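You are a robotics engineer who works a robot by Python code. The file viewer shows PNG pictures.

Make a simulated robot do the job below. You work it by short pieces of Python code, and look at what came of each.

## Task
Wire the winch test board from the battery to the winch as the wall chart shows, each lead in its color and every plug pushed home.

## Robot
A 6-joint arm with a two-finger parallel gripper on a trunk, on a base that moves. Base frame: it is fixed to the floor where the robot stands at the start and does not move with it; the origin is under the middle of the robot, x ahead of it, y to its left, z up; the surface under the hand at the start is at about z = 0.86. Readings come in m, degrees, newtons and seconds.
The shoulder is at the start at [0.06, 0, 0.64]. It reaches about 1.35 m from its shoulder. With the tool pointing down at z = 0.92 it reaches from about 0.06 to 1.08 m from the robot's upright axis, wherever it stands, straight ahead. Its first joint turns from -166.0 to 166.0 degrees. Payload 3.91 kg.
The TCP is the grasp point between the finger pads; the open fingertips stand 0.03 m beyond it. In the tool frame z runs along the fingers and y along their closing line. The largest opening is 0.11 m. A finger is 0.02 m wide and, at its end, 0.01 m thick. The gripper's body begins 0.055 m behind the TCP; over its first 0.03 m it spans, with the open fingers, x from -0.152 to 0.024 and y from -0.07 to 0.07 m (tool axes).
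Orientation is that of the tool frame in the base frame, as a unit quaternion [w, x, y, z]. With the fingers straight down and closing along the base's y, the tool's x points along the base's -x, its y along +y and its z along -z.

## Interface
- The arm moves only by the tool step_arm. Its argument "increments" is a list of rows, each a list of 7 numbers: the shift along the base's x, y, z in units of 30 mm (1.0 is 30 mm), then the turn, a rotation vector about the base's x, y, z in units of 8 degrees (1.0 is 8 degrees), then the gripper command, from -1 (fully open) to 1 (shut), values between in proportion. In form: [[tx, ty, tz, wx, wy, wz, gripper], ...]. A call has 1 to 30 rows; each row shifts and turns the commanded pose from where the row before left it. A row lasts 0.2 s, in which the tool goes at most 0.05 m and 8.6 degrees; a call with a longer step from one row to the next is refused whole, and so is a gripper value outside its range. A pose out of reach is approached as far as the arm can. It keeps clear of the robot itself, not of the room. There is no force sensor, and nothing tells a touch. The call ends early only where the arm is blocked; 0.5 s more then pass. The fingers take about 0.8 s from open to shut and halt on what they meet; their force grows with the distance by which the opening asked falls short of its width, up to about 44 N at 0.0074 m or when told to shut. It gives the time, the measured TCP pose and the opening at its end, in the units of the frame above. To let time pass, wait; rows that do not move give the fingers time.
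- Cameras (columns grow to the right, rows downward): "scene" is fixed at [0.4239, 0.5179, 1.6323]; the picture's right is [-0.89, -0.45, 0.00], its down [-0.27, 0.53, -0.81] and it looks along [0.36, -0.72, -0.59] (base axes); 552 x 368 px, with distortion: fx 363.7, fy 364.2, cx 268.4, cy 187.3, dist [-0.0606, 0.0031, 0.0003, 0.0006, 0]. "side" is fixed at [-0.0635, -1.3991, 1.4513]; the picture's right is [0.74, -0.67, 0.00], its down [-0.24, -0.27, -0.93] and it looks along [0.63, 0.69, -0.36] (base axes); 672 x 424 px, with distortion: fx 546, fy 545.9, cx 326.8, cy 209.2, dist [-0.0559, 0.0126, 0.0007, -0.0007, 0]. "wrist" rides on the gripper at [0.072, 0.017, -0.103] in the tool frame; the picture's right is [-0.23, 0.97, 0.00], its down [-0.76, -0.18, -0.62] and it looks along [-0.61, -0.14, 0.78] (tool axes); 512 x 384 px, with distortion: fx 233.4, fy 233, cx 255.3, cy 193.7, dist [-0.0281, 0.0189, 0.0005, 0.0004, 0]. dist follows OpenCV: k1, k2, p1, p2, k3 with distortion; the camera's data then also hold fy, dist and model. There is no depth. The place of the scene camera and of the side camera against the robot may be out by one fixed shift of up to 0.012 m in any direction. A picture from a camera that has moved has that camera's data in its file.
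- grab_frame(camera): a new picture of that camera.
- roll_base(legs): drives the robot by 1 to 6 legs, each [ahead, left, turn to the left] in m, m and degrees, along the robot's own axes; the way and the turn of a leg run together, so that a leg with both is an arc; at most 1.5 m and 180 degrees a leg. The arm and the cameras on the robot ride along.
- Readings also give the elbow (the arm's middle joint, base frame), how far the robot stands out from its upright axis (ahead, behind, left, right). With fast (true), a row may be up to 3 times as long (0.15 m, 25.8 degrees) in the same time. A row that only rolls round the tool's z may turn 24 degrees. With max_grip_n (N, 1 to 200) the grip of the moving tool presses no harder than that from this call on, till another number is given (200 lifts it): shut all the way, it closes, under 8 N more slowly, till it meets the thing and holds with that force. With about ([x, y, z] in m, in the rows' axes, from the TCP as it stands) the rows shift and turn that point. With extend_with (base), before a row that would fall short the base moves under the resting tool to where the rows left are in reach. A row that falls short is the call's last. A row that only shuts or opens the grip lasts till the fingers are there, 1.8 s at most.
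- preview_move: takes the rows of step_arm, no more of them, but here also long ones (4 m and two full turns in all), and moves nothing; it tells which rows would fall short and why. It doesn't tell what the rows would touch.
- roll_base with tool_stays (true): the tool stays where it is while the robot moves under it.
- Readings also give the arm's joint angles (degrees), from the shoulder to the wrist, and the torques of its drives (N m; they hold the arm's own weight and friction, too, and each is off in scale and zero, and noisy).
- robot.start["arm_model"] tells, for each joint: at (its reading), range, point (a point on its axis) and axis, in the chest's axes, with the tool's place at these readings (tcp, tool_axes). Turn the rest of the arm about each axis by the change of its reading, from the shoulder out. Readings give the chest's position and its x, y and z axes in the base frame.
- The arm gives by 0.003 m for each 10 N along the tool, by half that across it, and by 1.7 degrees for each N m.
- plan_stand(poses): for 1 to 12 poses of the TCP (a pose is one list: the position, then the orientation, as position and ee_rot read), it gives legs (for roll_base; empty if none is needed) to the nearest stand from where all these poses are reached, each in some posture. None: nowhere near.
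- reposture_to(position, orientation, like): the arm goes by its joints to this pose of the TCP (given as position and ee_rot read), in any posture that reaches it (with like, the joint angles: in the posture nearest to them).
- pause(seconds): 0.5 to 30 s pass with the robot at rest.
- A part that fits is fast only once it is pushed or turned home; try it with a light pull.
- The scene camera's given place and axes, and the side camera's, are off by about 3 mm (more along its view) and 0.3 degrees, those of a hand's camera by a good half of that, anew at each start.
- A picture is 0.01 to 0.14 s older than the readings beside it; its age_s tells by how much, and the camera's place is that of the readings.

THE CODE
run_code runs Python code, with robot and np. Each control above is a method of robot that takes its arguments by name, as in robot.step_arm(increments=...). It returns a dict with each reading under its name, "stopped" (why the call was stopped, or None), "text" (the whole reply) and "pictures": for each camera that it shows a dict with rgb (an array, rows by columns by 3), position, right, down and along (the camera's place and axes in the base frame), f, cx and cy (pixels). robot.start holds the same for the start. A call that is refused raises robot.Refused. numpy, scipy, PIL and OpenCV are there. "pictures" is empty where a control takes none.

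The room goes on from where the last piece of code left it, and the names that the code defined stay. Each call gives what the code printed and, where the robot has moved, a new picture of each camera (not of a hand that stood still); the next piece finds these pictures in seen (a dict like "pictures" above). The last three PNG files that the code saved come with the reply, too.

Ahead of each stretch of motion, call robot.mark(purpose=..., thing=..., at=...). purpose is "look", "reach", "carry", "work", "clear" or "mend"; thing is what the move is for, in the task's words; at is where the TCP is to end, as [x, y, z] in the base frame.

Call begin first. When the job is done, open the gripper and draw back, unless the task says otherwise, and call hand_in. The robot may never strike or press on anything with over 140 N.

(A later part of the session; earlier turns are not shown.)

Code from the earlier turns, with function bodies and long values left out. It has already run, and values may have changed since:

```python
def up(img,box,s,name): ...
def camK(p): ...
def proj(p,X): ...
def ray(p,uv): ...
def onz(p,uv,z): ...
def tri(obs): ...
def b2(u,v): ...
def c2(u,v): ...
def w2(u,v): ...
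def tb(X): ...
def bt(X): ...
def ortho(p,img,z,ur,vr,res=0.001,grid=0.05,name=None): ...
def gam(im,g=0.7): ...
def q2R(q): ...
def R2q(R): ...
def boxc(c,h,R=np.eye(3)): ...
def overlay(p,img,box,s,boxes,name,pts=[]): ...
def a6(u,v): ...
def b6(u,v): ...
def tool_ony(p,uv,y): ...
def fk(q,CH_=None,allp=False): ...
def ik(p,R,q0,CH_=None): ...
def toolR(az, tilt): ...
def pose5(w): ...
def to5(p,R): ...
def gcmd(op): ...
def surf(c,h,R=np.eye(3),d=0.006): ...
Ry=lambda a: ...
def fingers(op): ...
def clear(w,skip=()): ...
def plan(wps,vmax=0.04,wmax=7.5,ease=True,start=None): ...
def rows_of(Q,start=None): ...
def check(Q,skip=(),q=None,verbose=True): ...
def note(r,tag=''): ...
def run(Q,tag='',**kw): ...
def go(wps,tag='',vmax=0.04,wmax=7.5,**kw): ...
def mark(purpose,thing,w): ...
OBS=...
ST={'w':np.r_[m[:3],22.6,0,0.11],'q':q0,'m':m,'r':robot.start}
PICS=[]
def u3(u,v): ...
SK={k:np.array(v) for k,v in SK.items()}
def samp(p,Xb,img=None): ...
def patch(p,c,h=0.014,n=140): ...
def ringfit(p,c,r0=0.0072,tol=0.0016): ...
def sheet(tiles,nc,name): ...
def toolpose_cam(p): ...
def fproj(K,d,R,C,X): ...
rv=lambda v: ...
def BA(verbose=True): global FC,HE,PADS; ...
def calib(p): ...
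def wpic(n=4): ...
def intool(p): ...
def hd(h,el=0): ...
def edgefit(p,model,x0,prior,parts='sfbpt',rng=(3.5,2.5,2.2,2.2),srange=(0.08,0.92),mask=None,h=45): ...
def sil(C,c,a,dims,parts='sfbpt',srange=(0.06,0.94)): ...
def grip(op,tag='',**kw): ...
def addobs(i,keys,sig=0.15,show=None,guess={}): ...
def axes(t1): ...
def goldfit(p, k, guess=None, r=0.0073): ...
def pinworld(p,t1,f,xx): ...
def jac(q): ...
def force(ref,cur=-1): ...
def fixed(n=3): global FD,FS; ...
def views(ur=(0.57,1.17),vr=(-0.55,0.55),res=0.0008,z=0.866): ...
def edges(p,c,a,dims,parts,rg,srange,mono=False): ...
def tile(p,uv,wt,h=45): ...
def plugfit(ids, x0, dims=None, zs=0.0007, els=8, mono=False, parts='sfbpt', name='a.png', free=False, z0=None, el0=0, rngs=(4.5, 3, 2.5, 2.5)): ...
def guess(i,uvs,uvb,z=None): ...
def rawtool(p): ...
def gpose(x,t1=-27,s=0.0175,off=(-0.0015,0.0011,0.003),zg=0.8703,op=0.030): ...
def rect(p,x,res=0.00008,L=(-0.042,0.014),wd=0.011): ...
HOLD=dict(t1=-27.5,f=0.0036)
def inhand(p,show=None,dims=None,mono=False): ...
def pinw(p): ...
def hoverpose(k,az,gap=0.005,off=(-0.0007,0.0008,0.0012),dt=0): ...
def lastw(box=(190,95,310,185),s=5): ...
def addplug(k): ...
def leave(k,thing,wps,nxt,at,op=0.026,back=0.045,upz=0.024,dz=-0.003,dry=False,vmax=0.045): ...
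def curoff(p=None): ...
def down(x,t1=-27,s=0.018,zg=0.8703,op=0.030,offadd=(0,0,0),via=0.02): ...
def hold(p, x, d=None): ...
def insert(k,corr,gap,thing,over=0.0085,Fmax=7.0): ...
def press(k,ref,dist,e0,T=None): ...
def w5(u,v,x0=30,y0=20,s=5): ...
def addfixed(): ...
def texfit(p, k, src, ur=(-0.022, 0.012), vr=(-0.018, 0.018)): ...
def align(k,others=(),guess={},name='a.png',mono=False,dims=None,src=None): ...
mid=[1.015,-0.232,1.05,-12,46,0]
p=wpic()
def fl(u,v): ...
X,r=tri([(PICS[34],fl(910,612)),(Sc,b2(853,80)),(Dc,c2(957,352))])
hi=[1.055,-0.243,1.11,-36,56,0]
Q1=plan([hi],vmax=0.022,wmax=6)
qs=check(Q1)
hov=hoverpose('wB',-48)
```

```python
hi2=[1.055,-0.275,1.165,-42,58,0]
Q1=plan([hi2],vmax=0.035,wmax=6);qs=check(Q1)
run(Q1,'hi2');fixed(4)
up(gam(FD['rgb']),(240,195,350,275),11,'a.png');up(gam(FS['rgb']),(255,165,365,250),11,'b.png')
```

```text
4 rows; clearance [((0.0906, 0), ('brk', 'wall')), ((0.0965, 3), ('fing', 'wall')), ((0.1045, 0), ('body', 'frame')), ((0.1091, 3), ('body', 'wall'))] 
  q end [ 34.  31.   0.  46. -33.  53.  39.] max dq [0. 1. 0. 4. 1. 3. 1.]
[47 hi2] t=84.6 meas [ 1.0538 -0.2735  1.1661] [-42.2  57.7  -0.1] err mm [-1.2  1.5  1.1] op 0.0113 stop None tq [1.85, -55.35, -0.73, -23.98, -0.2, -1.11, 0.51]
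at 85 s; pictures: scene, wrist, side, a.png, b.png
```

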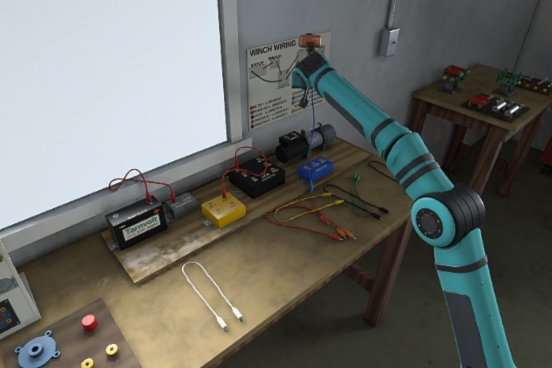

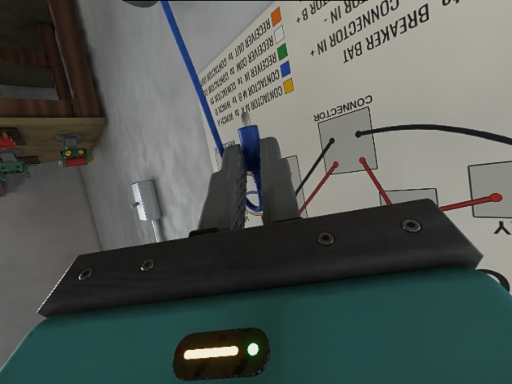

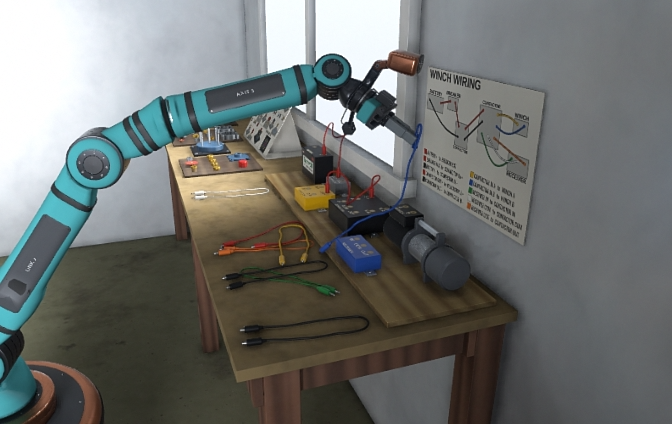

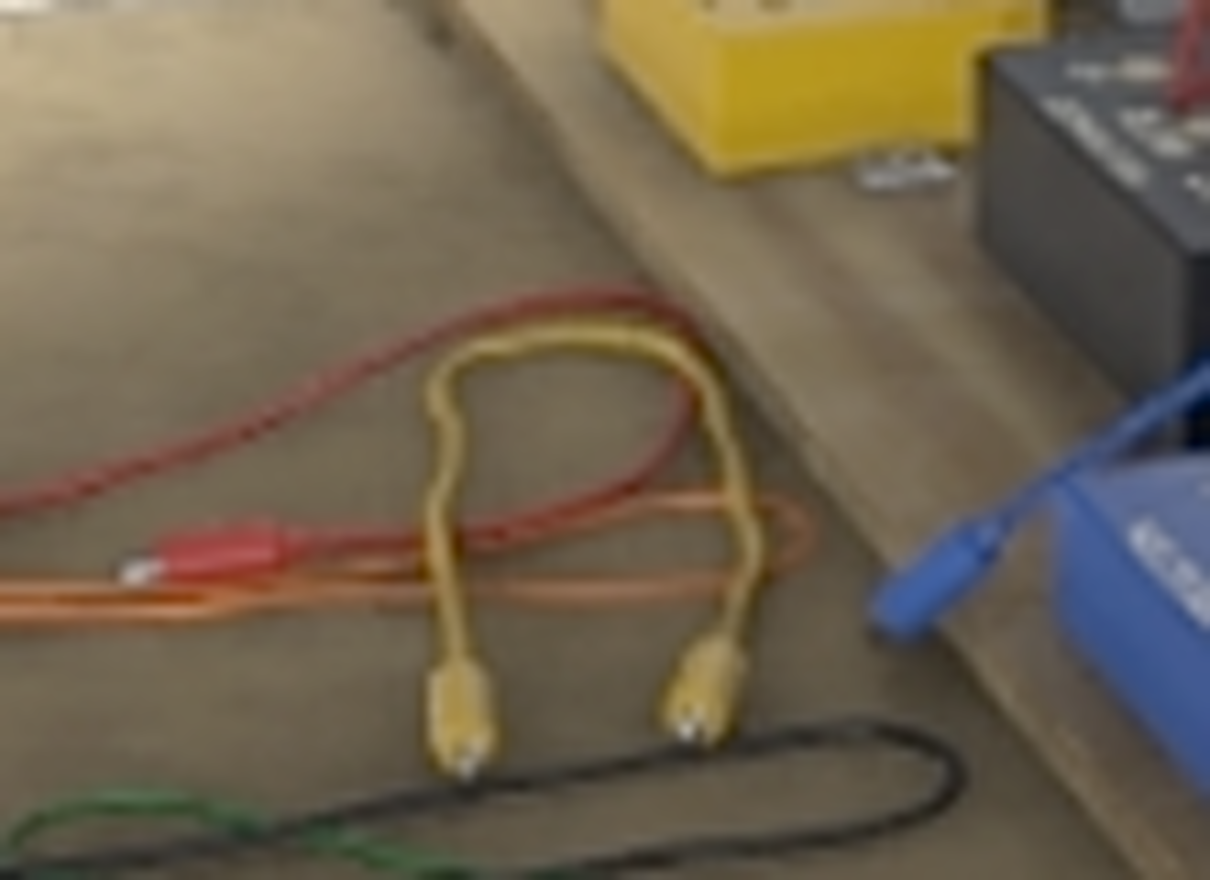

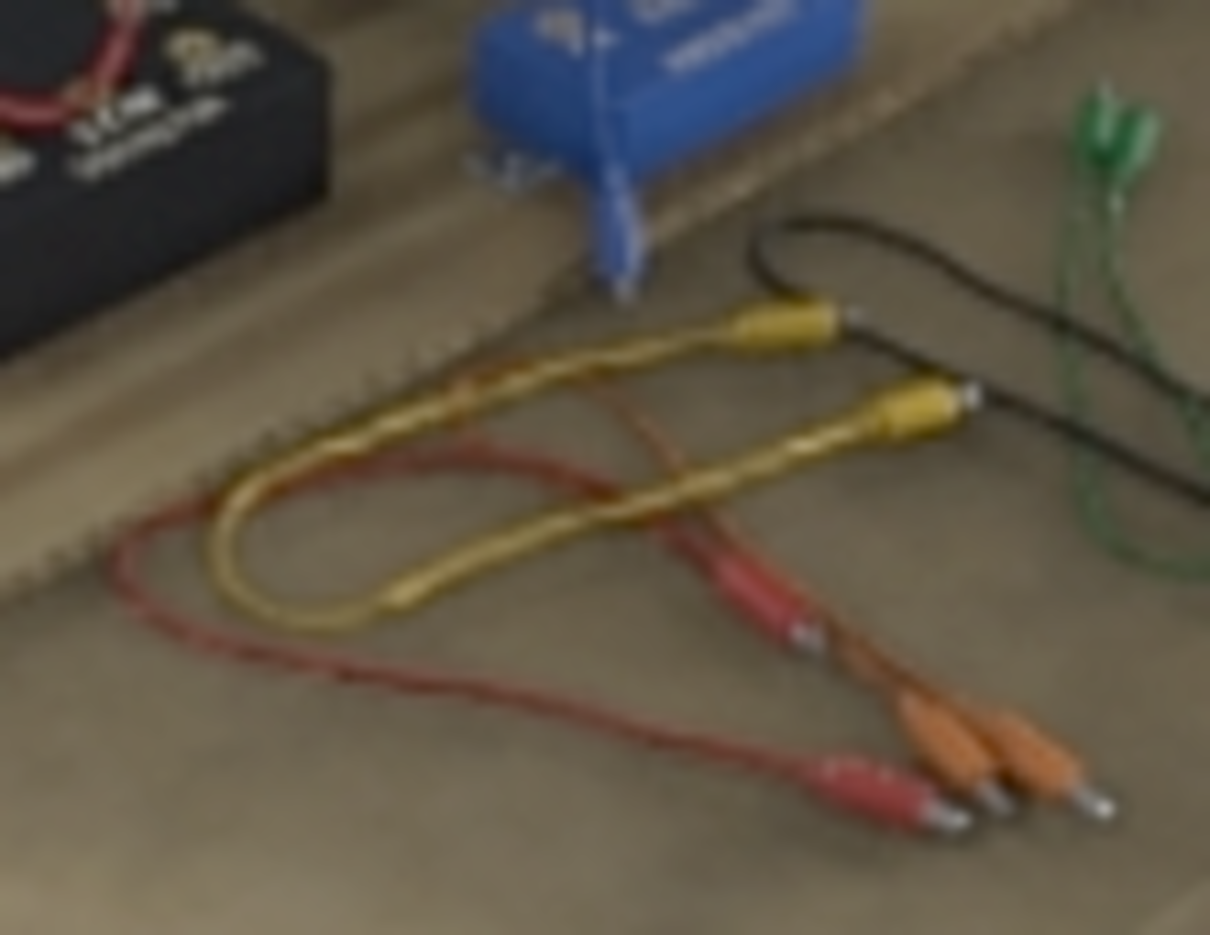

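```python
az=-46
hov=hoverpose('wB',az,off=(-0.0008,0.001,0.0015))
Q=plan([hov+np.r_[-0.008*hd(az)+[0,0,0.035],0,-2,0],hov],vmax=0.032,wmax=5.5);check(Q)
run(Q,'hovwB');p=wpic();fixed()
d=align('wB',['wA'])
up(gam(FD['rgb']),(290,150,450,280),6,'b.png')
```

```text
7 rows; clearance [((0.0229, 6), ('fing', 'wbox')), ((0.0356, 6), ('fing', 'wbar')), ((0.0469, 6), ('fing', 'winch')), ((0.0521, 6), ('body', 'sill')), ((0.0746, 4), ('body', 'frame'))] 
  q end [ 30.  30.   0.  66. -55.  42.  67.] max dq [1. 0. 0. 4. 4. 2. 5.]
[48 hovwB] t=86.8 meas [ 1.076  -0.2402  1.0161] [-46.1  62.6   0.3] err mm [-1.5  2.4  3. ] op 0.0113 stop None tq [0.76, -53.93, -1.11, -24.29, -0.49, -0.66, 0.48]
pic 35
   cam-cmd [-0.9  2.5  2.6] [-0.05 -0.22  0.23]
in hand s 19.7 y -0.1
wB [240.3 103.2] [0.4 0.8]
wA [285.2  80.1] [0.6 1.1]
socket [ 1.0798 -0.2455  0.9802] tip-socket mm [0.  1.7 5.6] fwd -1.2 left 1.2 axis [ 0.     0.006 -1.   ]
at 87 s; pictures: scene, wrist, side, a.png, b.png
```

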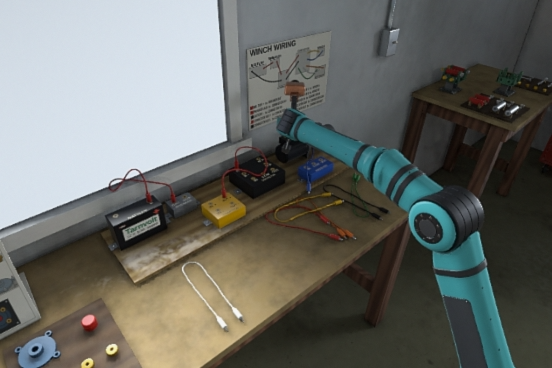

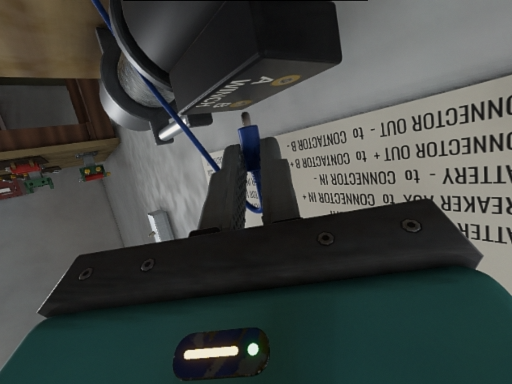

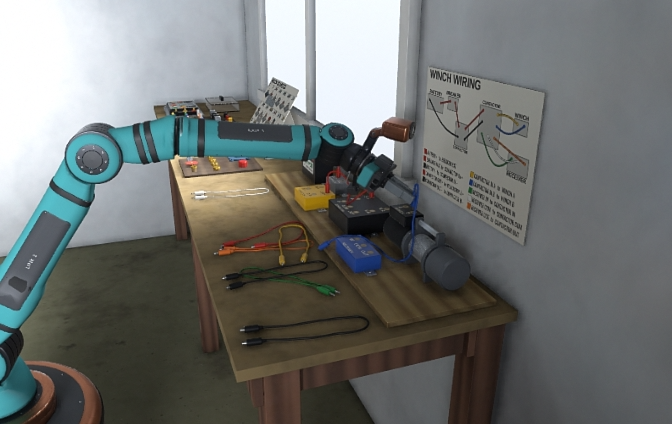

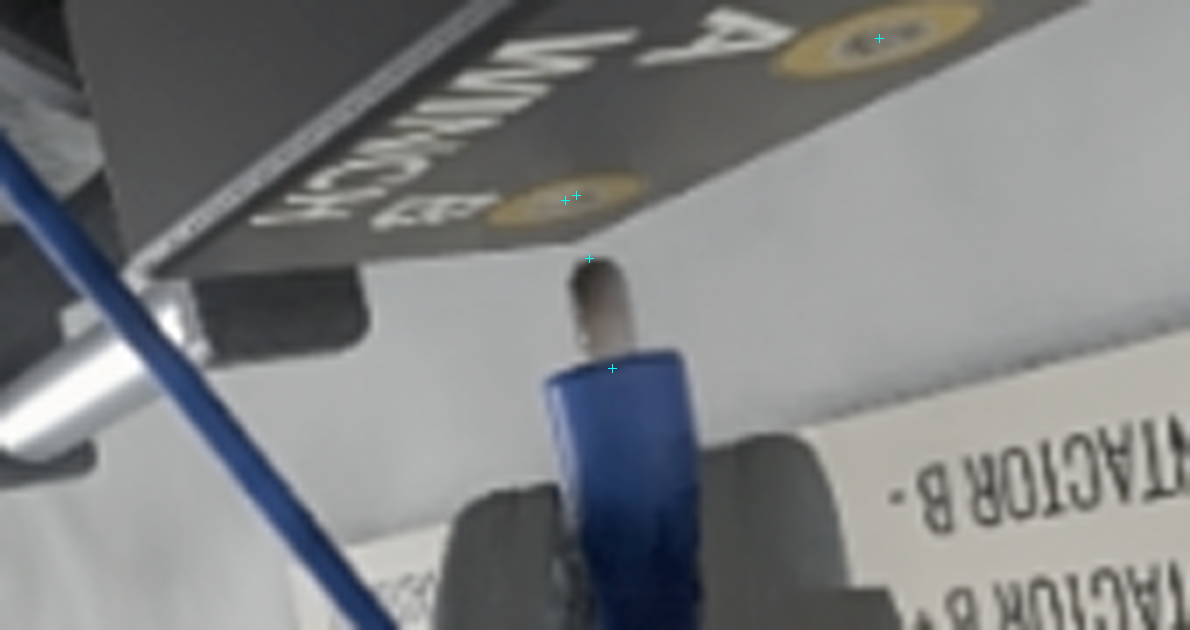

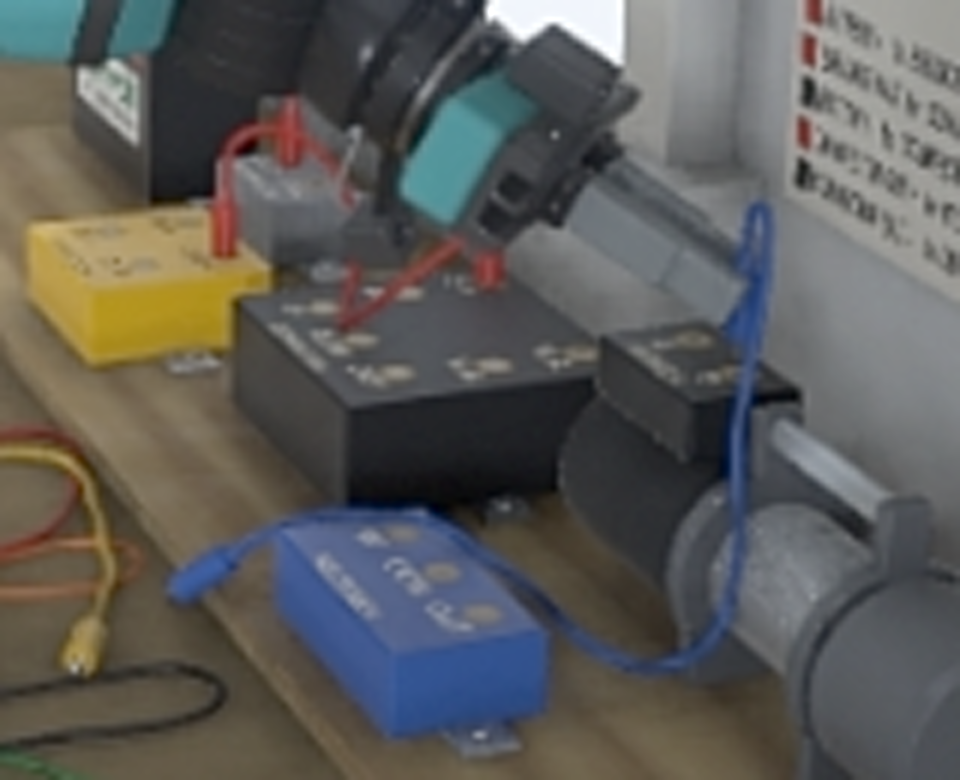

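```python
insert('wB',(-0.0003,-0.0009),d[2],'blue plug into winch B')
fixed();up(gam(FD['rgb']),(270,190,390,280),9,'b.png');up(gam(FS['rgb']),(255,150,375,250),9,'c.png')
```

```text
[49 enter wB] t=87.7 meas [ 1.0765 -0.243   1.0069] [-46.1  63.    0.3] err mm [-0.6  0.5  4.4] op 0.0113 stop None tq [1.73, -49.53, -0.63, -21.22, -0.11, -0.18, 0.49]
   F [0.2 0.9 4.2] dz 1.8
[50 press wB] t=88.6 meas [ 1.0754 -0.2425  1.0001] [-46.1  64.    0.4] err mm [-1.7  1.  10.9] op 0.0113 stop None tq [1.52, -35.13, -1.41, -9.21, 2.58, 1.79, 0.23]
   F [ 6.6 -1.1 20.3]
   shoulder gap by pose 0.2 mm
[51 pull wB] t=89.2 meas [ 1.0758 -0.2427  1.0002] [-46.   62.9   0.3] err mm [-1.3  0.8 -0.1] op 0.0113 stop None tq [0.77, -53.87, -0.88, -23.43, -0.42, -0.23, 0.49]
   F [ 2.2 -0.5  0.8] rose 0.1 mm
at 89 s; pictures: scene, wrist, side, a.png, b.png, c.png
```

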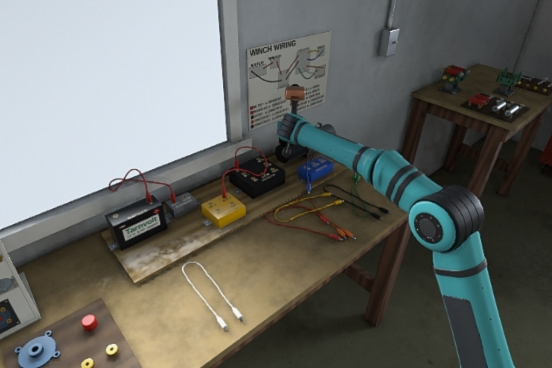

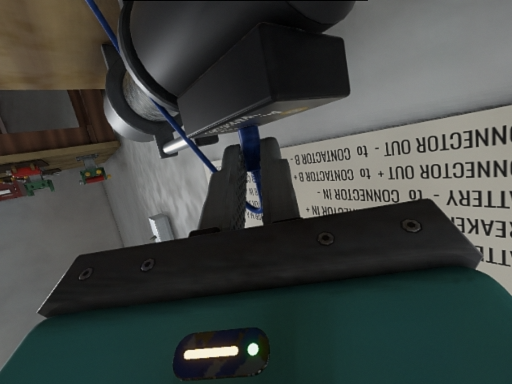

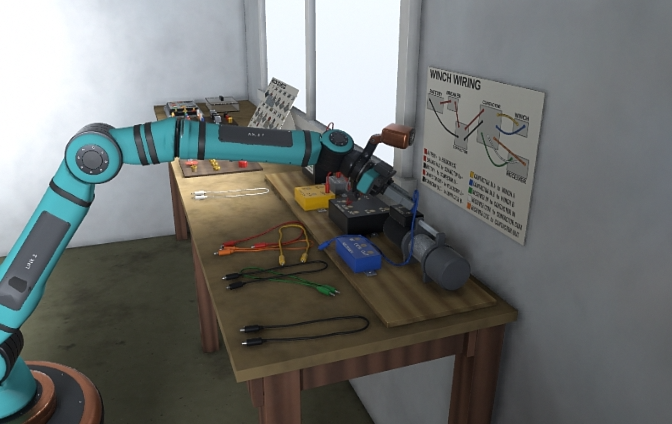

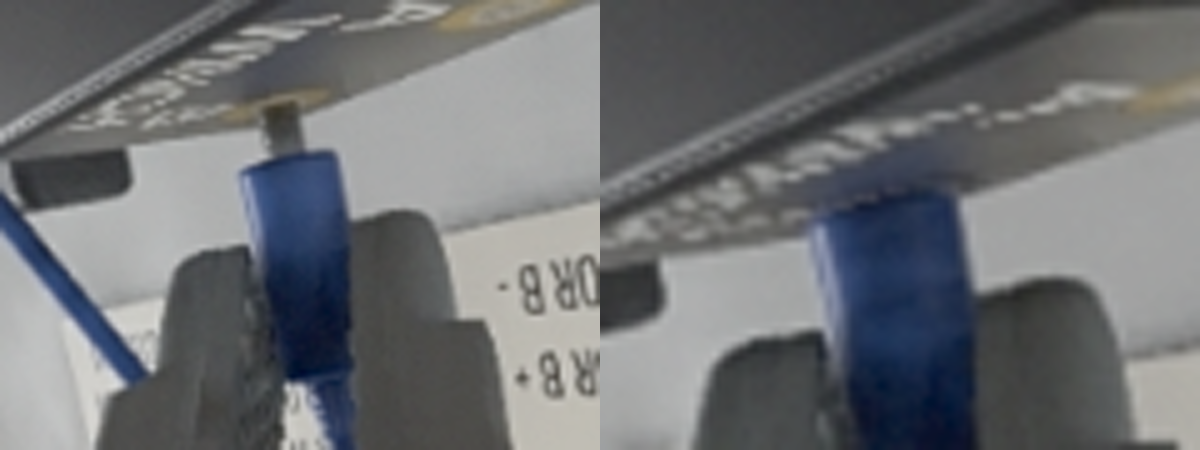

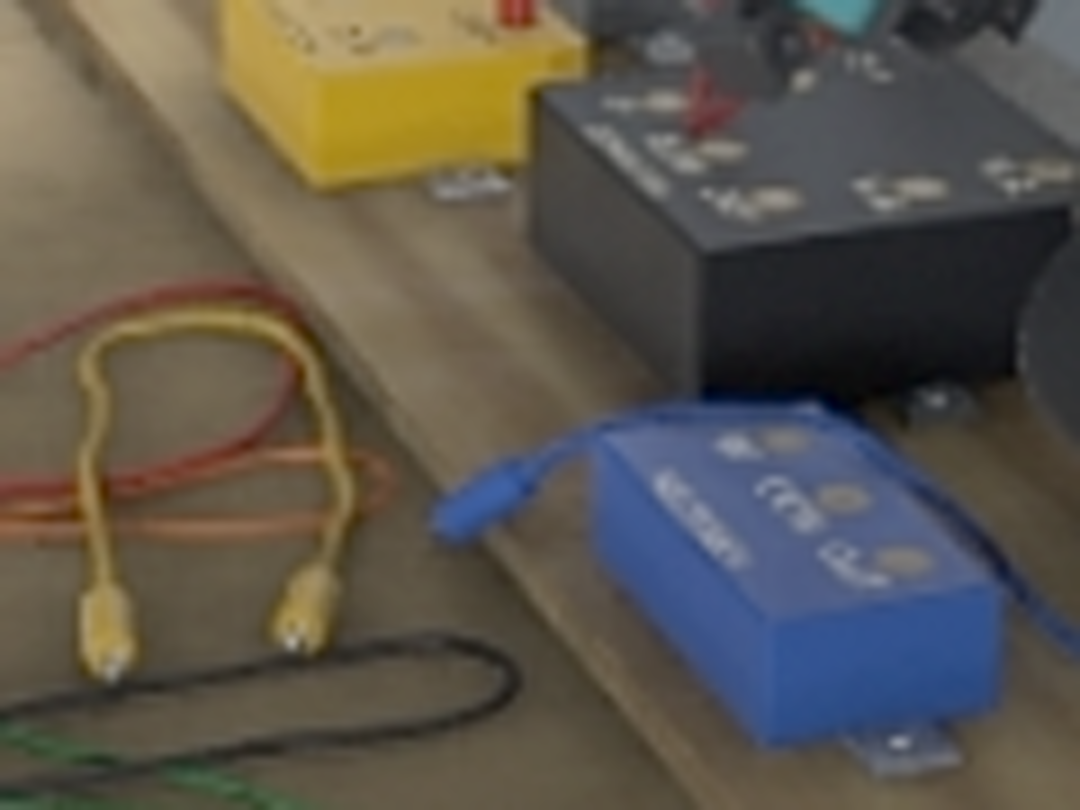

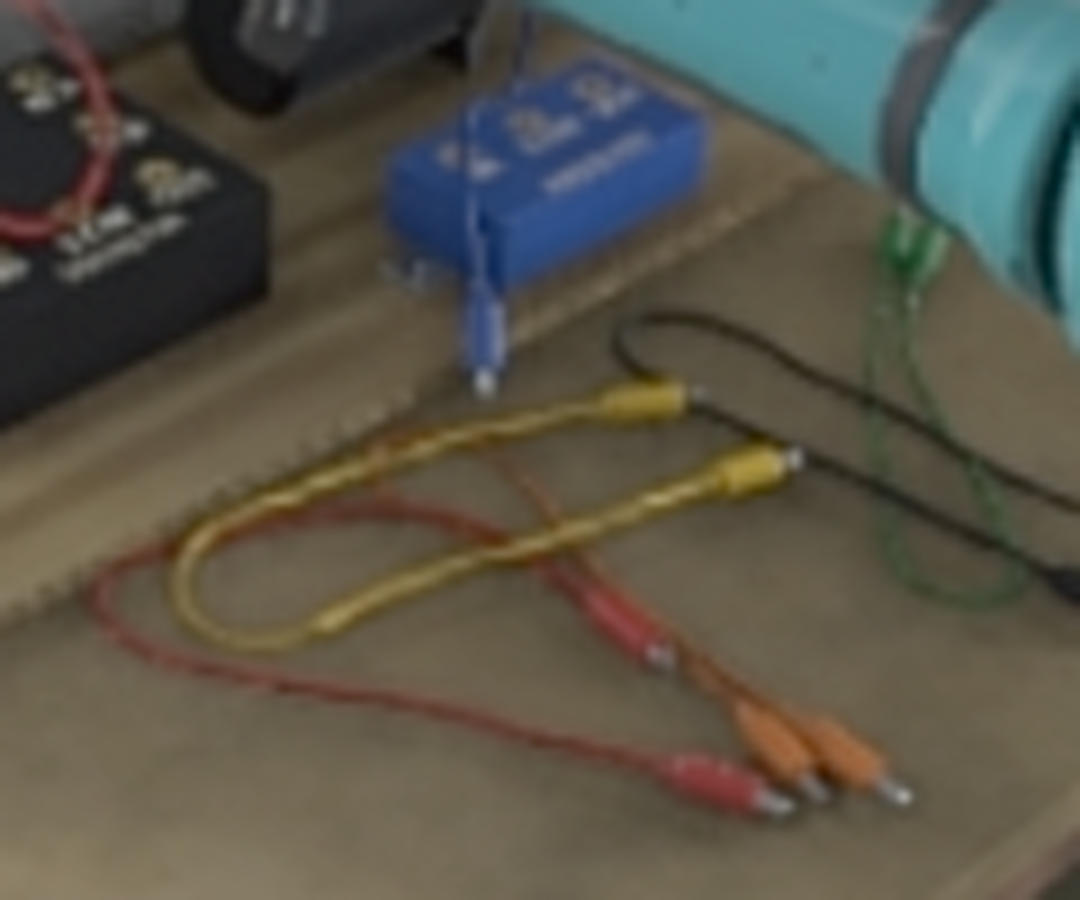

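```python
def press(k,ref,dist,e0,T=None):
    T=[] if T is None else T;w3=ST['w'].copy()
    run(np.array([w3-[0,0,dist*f,0,0,0] for f in(0.35,0.7,1.0)]),'press '+k);F=force(ref);print('   F',F);z1=ST['m'][2];w4=ST['w'].copy()
    gp=z1-SK[k][2]-HOLD['s'];print('   shoulder gap by pose %.1f mm'%(gp*1e3))
    if gp>0.002:
        T.append(lastw());sheet(T,len(T),'a.png');print('   NOT HOME');return False
    pull=0.5*(z1-w4[2]-e0+0.0034)+0.5*(0.00052*(F[2]+4.5))
    run(np.array([w4+[0,0,pull*f,0,0,0] for f in(0.55,1.0)]),'pull '+k);print('   F',force(ref),'rose %.1f mm'%((ST['m'][2]-z1)*1e3));T.append(lastw((210,100,290,160),7.5))
    sheet(T,len(T),'a.png');return True
w=ST['w'].copy();run(np.array([w+[0,0,0.0025,0,0,0]]),'pull2');print(force(48));t0=lastw((210,100,290,160),7.5);sheet([t0],1,'c.png')
if ST['m'][2]-SK['wB'][2]<0.0215:
    view=[0.838,-0.155,0.94,68,-8,0.030]
    leave('wB','blue plug in winch B',[[0.98,-0.18,1.07,-25,40,0.028],[0.88,-0.16,1.02,25,12,0.03],view],'yellow lead, first plug',[0.835,-0.165,0.87,68,-27,0.03],dz=-0.0045,upz=0.035)
    p=wpic();up(gam(p['rgb']),(130,10,400,230),4,'a.png')
```

```text
[52 pull2] t=89.7 meas [ 1.0769 -0.2425  1.0005] [-46.2  62.3   0.1] err mm [-0.2  1.  -2.4] op 0.0113 stop None tq [1.19, -63.97, -1.53, -29.98, -2.0, -1.09, 0.82]
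[ 1.8  0.  -8.9]
21 rows; clearance [((0.0094, 0), ('fing', 'pwB')), ((0.0207, 0), ('fing', 'wbox')), ((0.0419, 0), ('fing', 'wbar')), ((0.0447, 0), ('fing', 'winch')), ((0.057, 20), ('fing', 'recv'))] 
  q end [ 33.  21.   0.  74.  -8.  86. -78.] max dq [ 1.  3.  0.  2. 11.  4. 12.]
[53 open] t=90.8 meas [ 1.0766 -0.2425  1.0003] [-46.   62.6   0.2] err mm [-0.5  1.   2. ] op 0.0264 stop None tq [1.22, -54.17, -0.6, -24.03, -0.62, -0.45, 0.61]
[54 view] t=96.0 meas [ 0.8386 -0.1522  0.9412] [67.8 -7.9 -0.1] err mm [0.6 2.8 1.2] op 0.0292 stop None tq [0.69, -44.09, -1.58, -22.88, 0.36, -0.17, 0.48]
pic 36
   cam-cmd [0.1 2.4 2.2] [-0.2   0.21 -0.13]
at 96 s; pictures: scene, wrist, side, c.png, a.png
```

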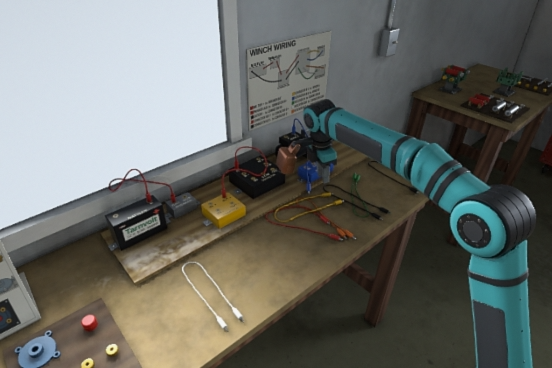

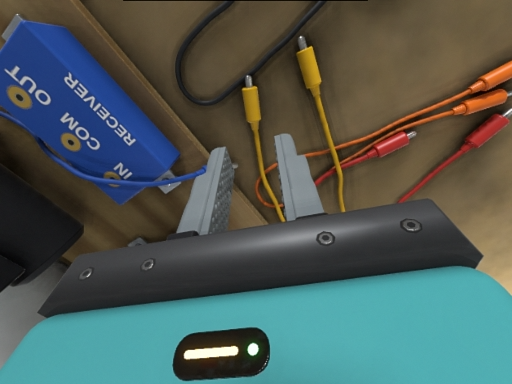

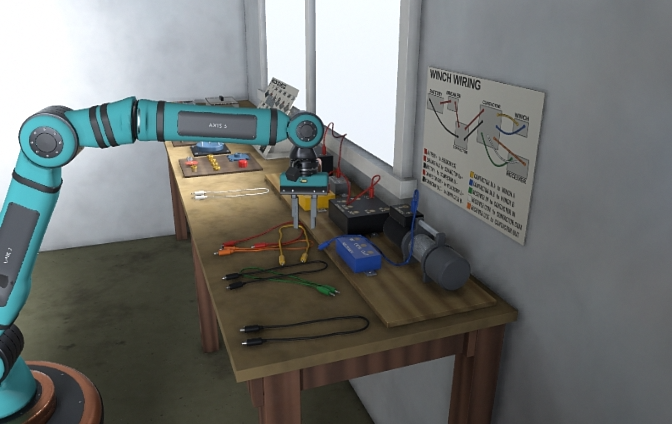

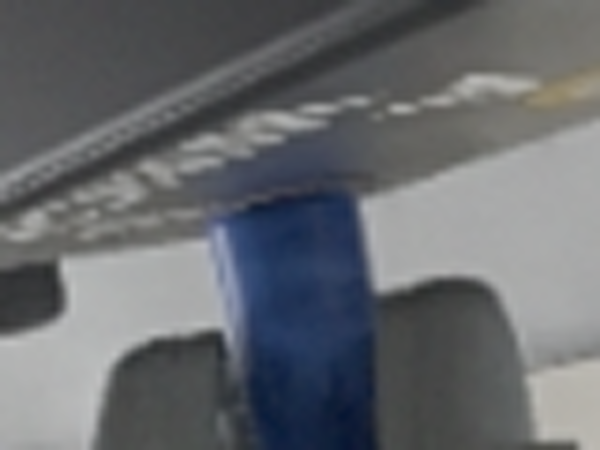

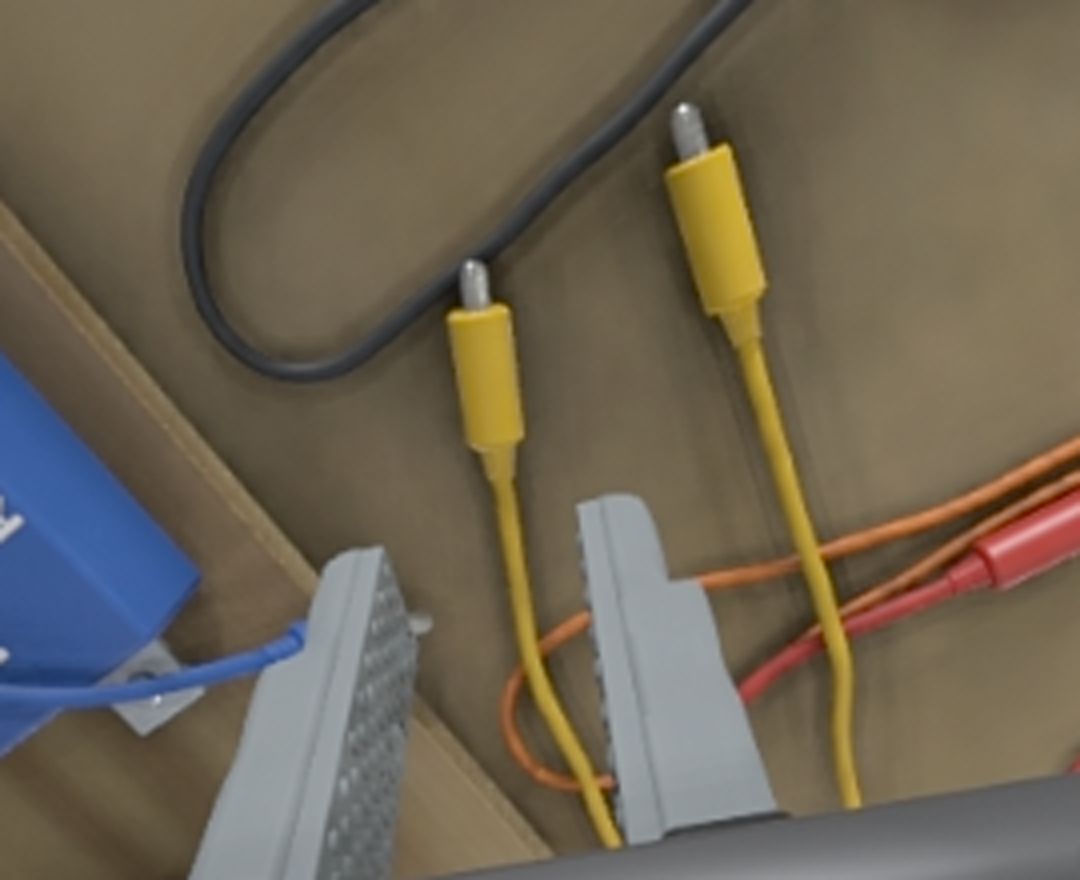

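```python
x,_=plugfit([36],guess(36,(130+478/4,10+314/4),(130+495/4,10+445/4)),els=0.3,name=None)
p=down(x,op=0.028)
x,dd=plugfit([36,37],x,els=0.3);hold(p,x,dd[1]*[1,1,0])
sheet([rect(PICS[36],x+np.r_[dd[0]*[1,1,0],0,0]),rect(PICS[37],x+np.r_[dd[1]*[1,1,0],0,0])],2,'b.png')
```

```text
plug [ 0.8245 -0.1829  0.8658] head -117.1 el 0.0 sd [0.5 0.5 0.7 0.4 0.3] dims [ 6.13 27.87  2.92  9.6 ] d [-0.  -0.  -0.1] res 0.09
grasp cmd [  0.8326  -0.1692   0.8681  62.866  -27.       0.028 ]
5 rows; clearance [((-0.0009, 4), ('fing', 'table')), ((0.0072, 4), ('brk', 'board')), ((0.0192, 4), ('brk', 'table')), ((0.0245, 4), ('brk', 'cont')), ((0.0395, 2), ('fing', 'board'))] 
  q end [ 29.  25.   0.  79. -25.  86. -66.] max dq [1. 1. 0. 2. 5. 0. 4.]
[55 at] t=97.6 meas [ 0.832  -0.1672  0.8701] [ 62.9 -27.2  -0.3] err mm [-0.6  2.   2. ] op 0.0281 stop None tq [1.18, -47.11, -1.4, -23.34, -0.13, 0.01, 0.4]
pic 37
   cam-cmd [-0.5  1.9  2.3] [ 0.03 -0.17 -0.28]
plug [ 0.8245 -0.1826  0.8658] head -117.3 el 0.0 sd [0.4 0.4 0.7 0.2 0.3] dims [ 6.19 27.81  2.93  9.5 ] d [ 0.  -0.2 -0.4 -0.   0.2  0.2] res 0.11
hold t1 -27.1 f 4.6 s 17.0 y -0.1 yaw 0.2
at 98 s; pictures: scene, wrist, side, a.png, b.png
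```

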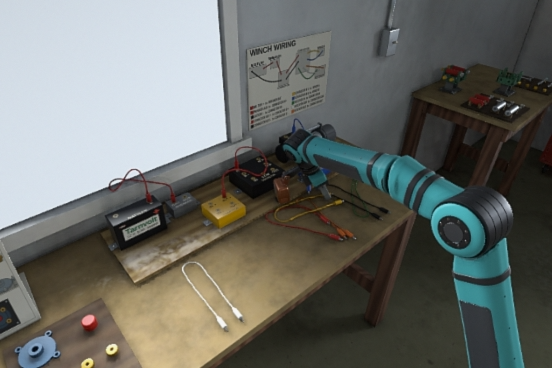

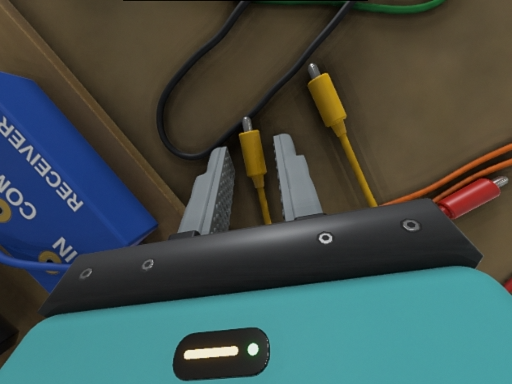

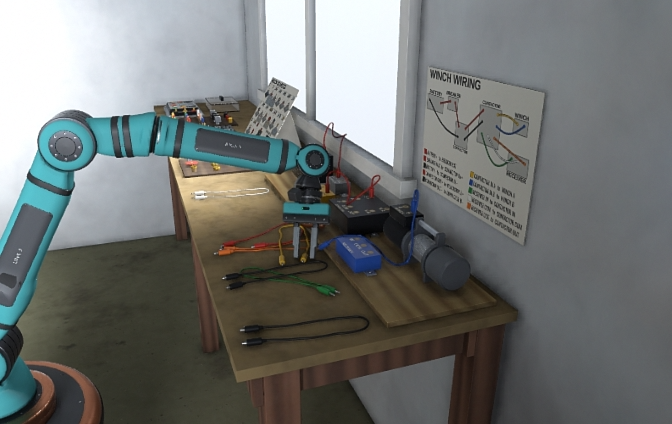

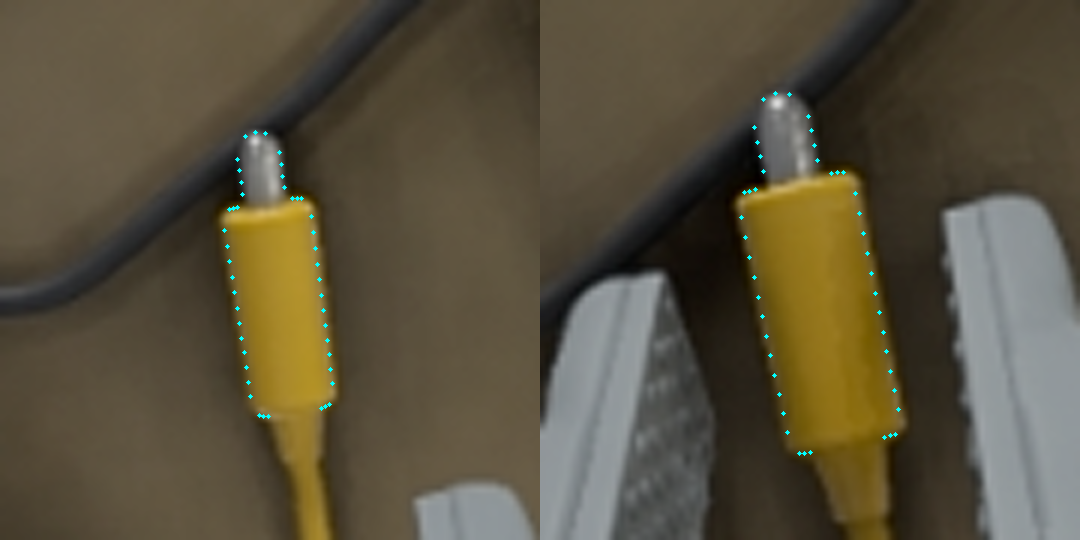

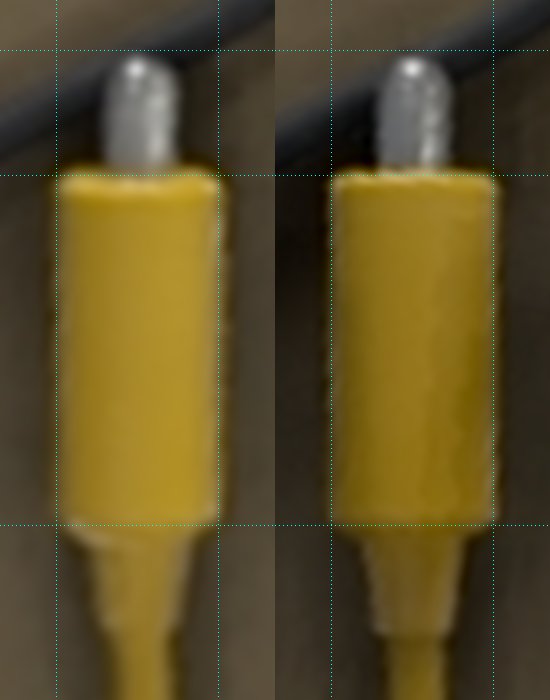

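```python
grip(0,'close')
mid=[1.025,-0.1,1.005,17,44,0]
Q1=plan([[0.835,-0.16,0.93,60,-16,0],[0.91,-0.13,0.995,36,18,0],mid],vmax=0.032);qs=check(Q1)
hov=hoverpose('MA',15);check(plan([hov,hov-[0,0,0.015,0,0,0]],start=mid),q=qs[-1])
mark('carry','yellow lead plug to contactor M A',hov-[0,0,0.015,0,0,0])
run(Q1,'midMA');p=wpic();fixed()
up(gam(p['rgb']),(80,0,460,230),4,'a.png');up(gam(FD['rgb']),(260,150,440,290),6,'b.png')
```

```text
[56 close] t=98.2 meas [ 0.8318 -0.1674  0.8688] [ 63.  -27.3  -0.1] err mm [-0.8  1.8  0.7] op 0.0111 stop None tq [0.35, -47.48, -0.91, -22.36, -0.11, 0.15, 0.33]
14 rows; clearance [((0.0128, 0), ('fing', 'table')), ((0.0259, 0), ('brk', 'board')), ((0.0284, 0), ('brk', 'cont')), ((0.0379, 0), ('brk', 'table')), ((0.0489, 1), ('fing', 'board'))] 
  q end [ 34.  24.   0.  70.  26.  49. -39.] max dq [1. 1. 0. 3. 6. 7. 4.]
5 rows; clearance [((0.0046, 4), ('fing', 'cont')), ((0.0052, 4), ('body', 'winch')), ((0.0188, 4), ('body', 'wbox')), ((0.02, 3), ('fing', 'sill')), ((0.052, 2), ('fing', 'frame'))] 
  q end [ 33.  27.   0.  79.  60.  27. -69.] max dq [ 0.  1.  0.  3. 11.  7. 11.]
[57 midMA] t=101.8 meas [ 1.0238 -0.0999  1.0074] [16.8 43.8  0.1] err mm [-1.2  0.1  2.4] op 0.0112 stop None tq [0.58, -48.64, -0.98, -24.82, 0.86, -0.56, 0.63]
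pic 38
   cam-cmd [-1.6  0.9  2.8] [-0.15 -0.06 -0.01]
at 102 s; pictures: scene, wrist, side, a.png, b.png
```

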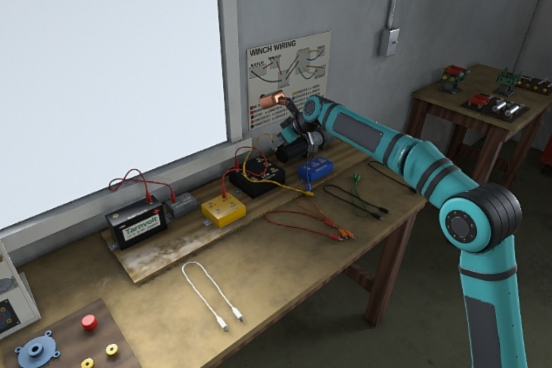

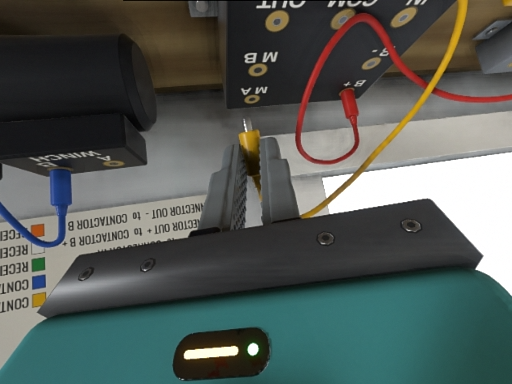

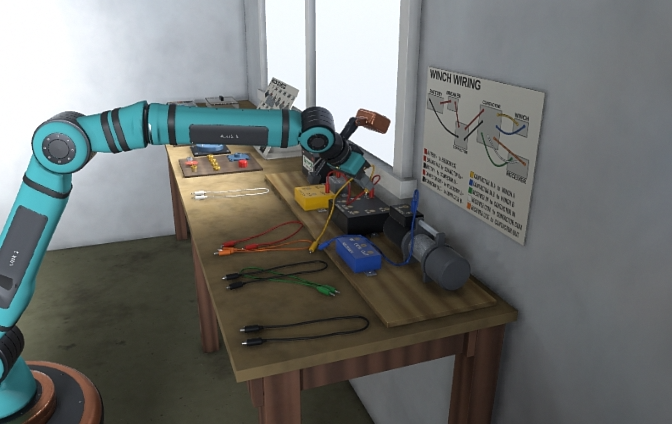

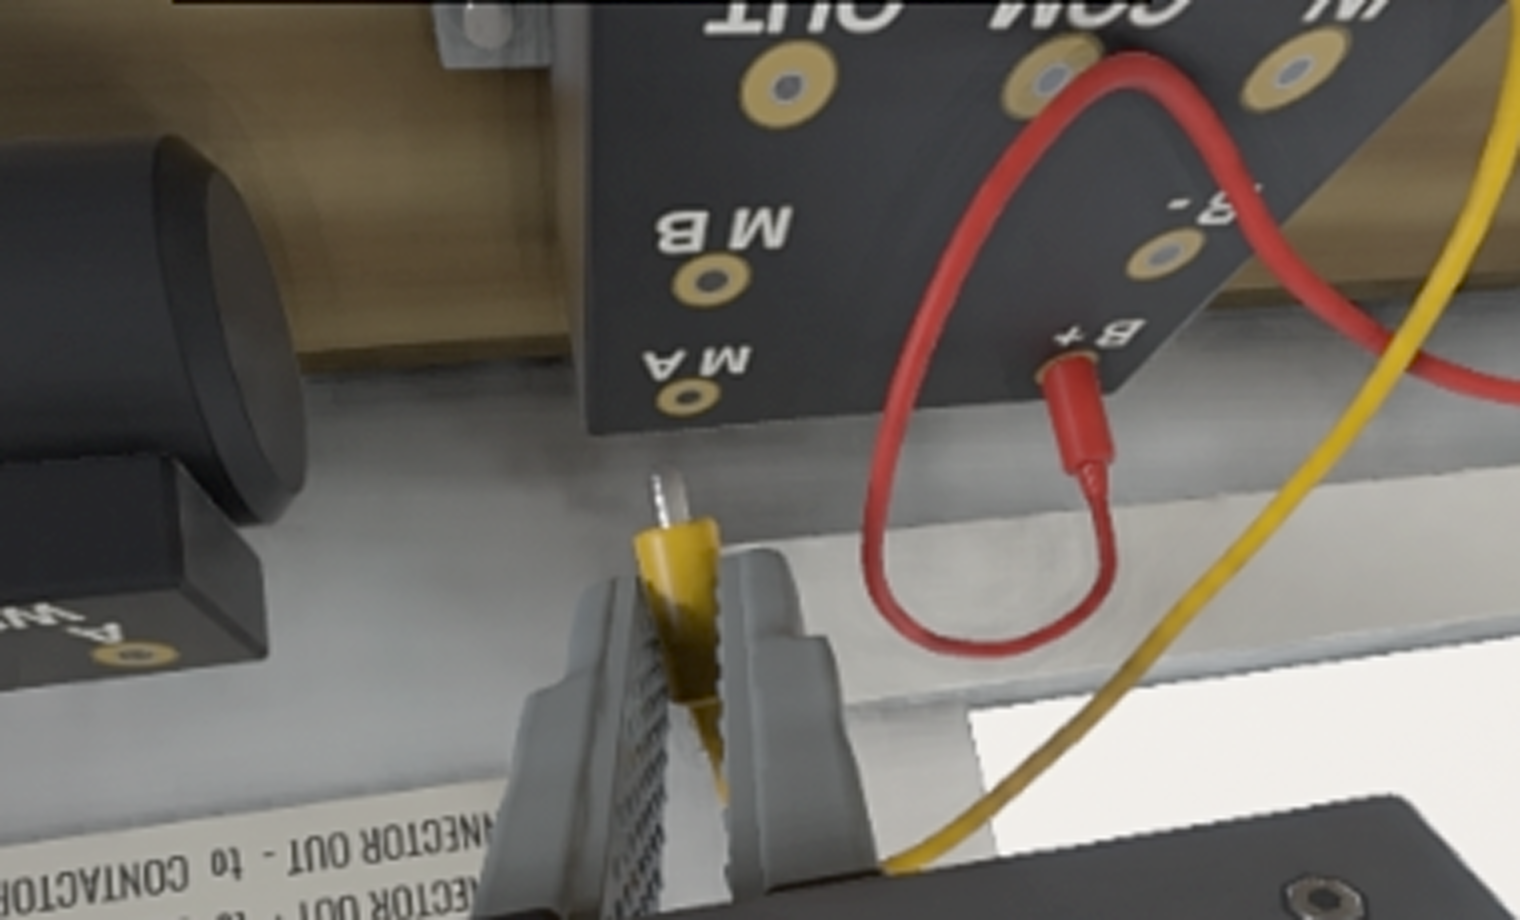

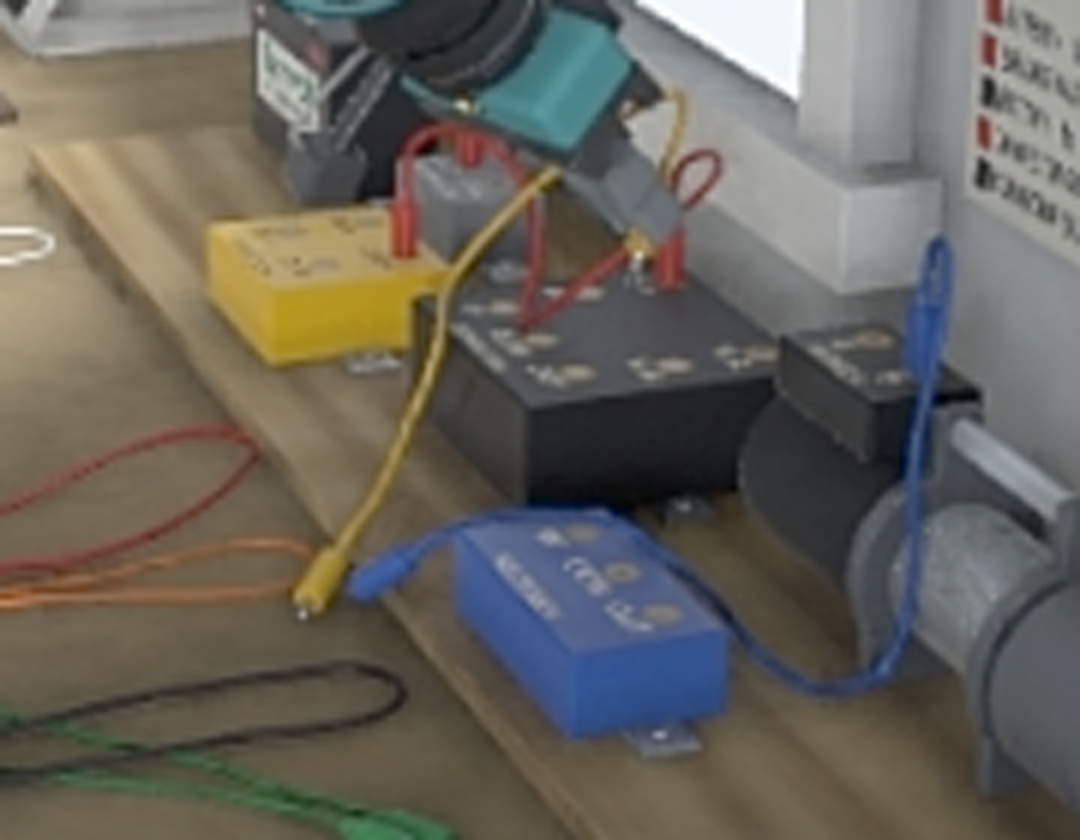

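```python
addobs(38,['MA','MB','cOUT','B-','cIN'],show='b.png');BA(False);print(SK['MA'],SK['MB'])
inhand(PICS[38])
az=10
hov=hoverpose('MA',az,off=(-0.001,0.0008,0.002))
Q=plan([hov+np.r_[-0.013*hd(az)+[0,0,0.022],1,-5,0],hov],vmax=0.025,wmax=5.5);check(Q)
run(Q,'hovMA');p=wpic();fixed()
d=align('MA',['MB'])
up(gam(FD['rgb']),(260,150,440,290),6,'b.png')
```

```text
38 MA d mm [1.4 1.  0. ] r 7.51 e 0.05
38 MB d mm [0.9 1.  0. ] r 7.51 e 0.06
38 cOUT d mm [0.6 0.9 0. ] r 7.38 e 0.05
38 B- d mm [0.9 1.6 0. ] r 7.47 e 0.06
38 cIN d mm [0.6 1.6 0. ] r 7.39 e 0.09
[ 1.0906 -0.0802  0.9273] [ 1.0485 -0.0802  0.9273]
in hand s 16.9 y 0.0
6 rows; clearance [((0.0188, 5), ('fing', 'cont')), ((0.0207, 5), ('body', 'winch')), ((0.0211, 5), ('fing', 'sill')), ((0.0298, 5), ('body', 'wbox')), ((0.0597, 0), ('fing', 'winch'))] 
  q end [ 32.  26.   0.  79.  52.  22. -59.] max dq [1. 0. 0. 2. 8. 6. 8.]
[58 hovMA] t=103.6 meas [ 1.0858 -0.0789  0.959 ] [ 9.8 62.8  0.3] err mm [-1.3  2.9  2. ] op 0.0112 stop None tq [1.52, -50.29, -1.05, -23.85, 0.81, -0.68, 0.5]
pic 39
   cam-cmd [-1.7  2.4  1.9] [-0.16 -0.11  0.26]
in hand s 16.7 y -0.1
MA [241.3 109.3] [0.7 0.6]
MB [242.1  92.6] [1.4 0.8]
socket [ 1.0905 -0.0801  0.9274] tip-socket mm [-0.7  1.1  4.6] fwd -0.5 left 1.2 axis [-0.003  0.004 -1.   ]
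at 104 s; pictures: scene, wrist, side, a.png, b.png
```

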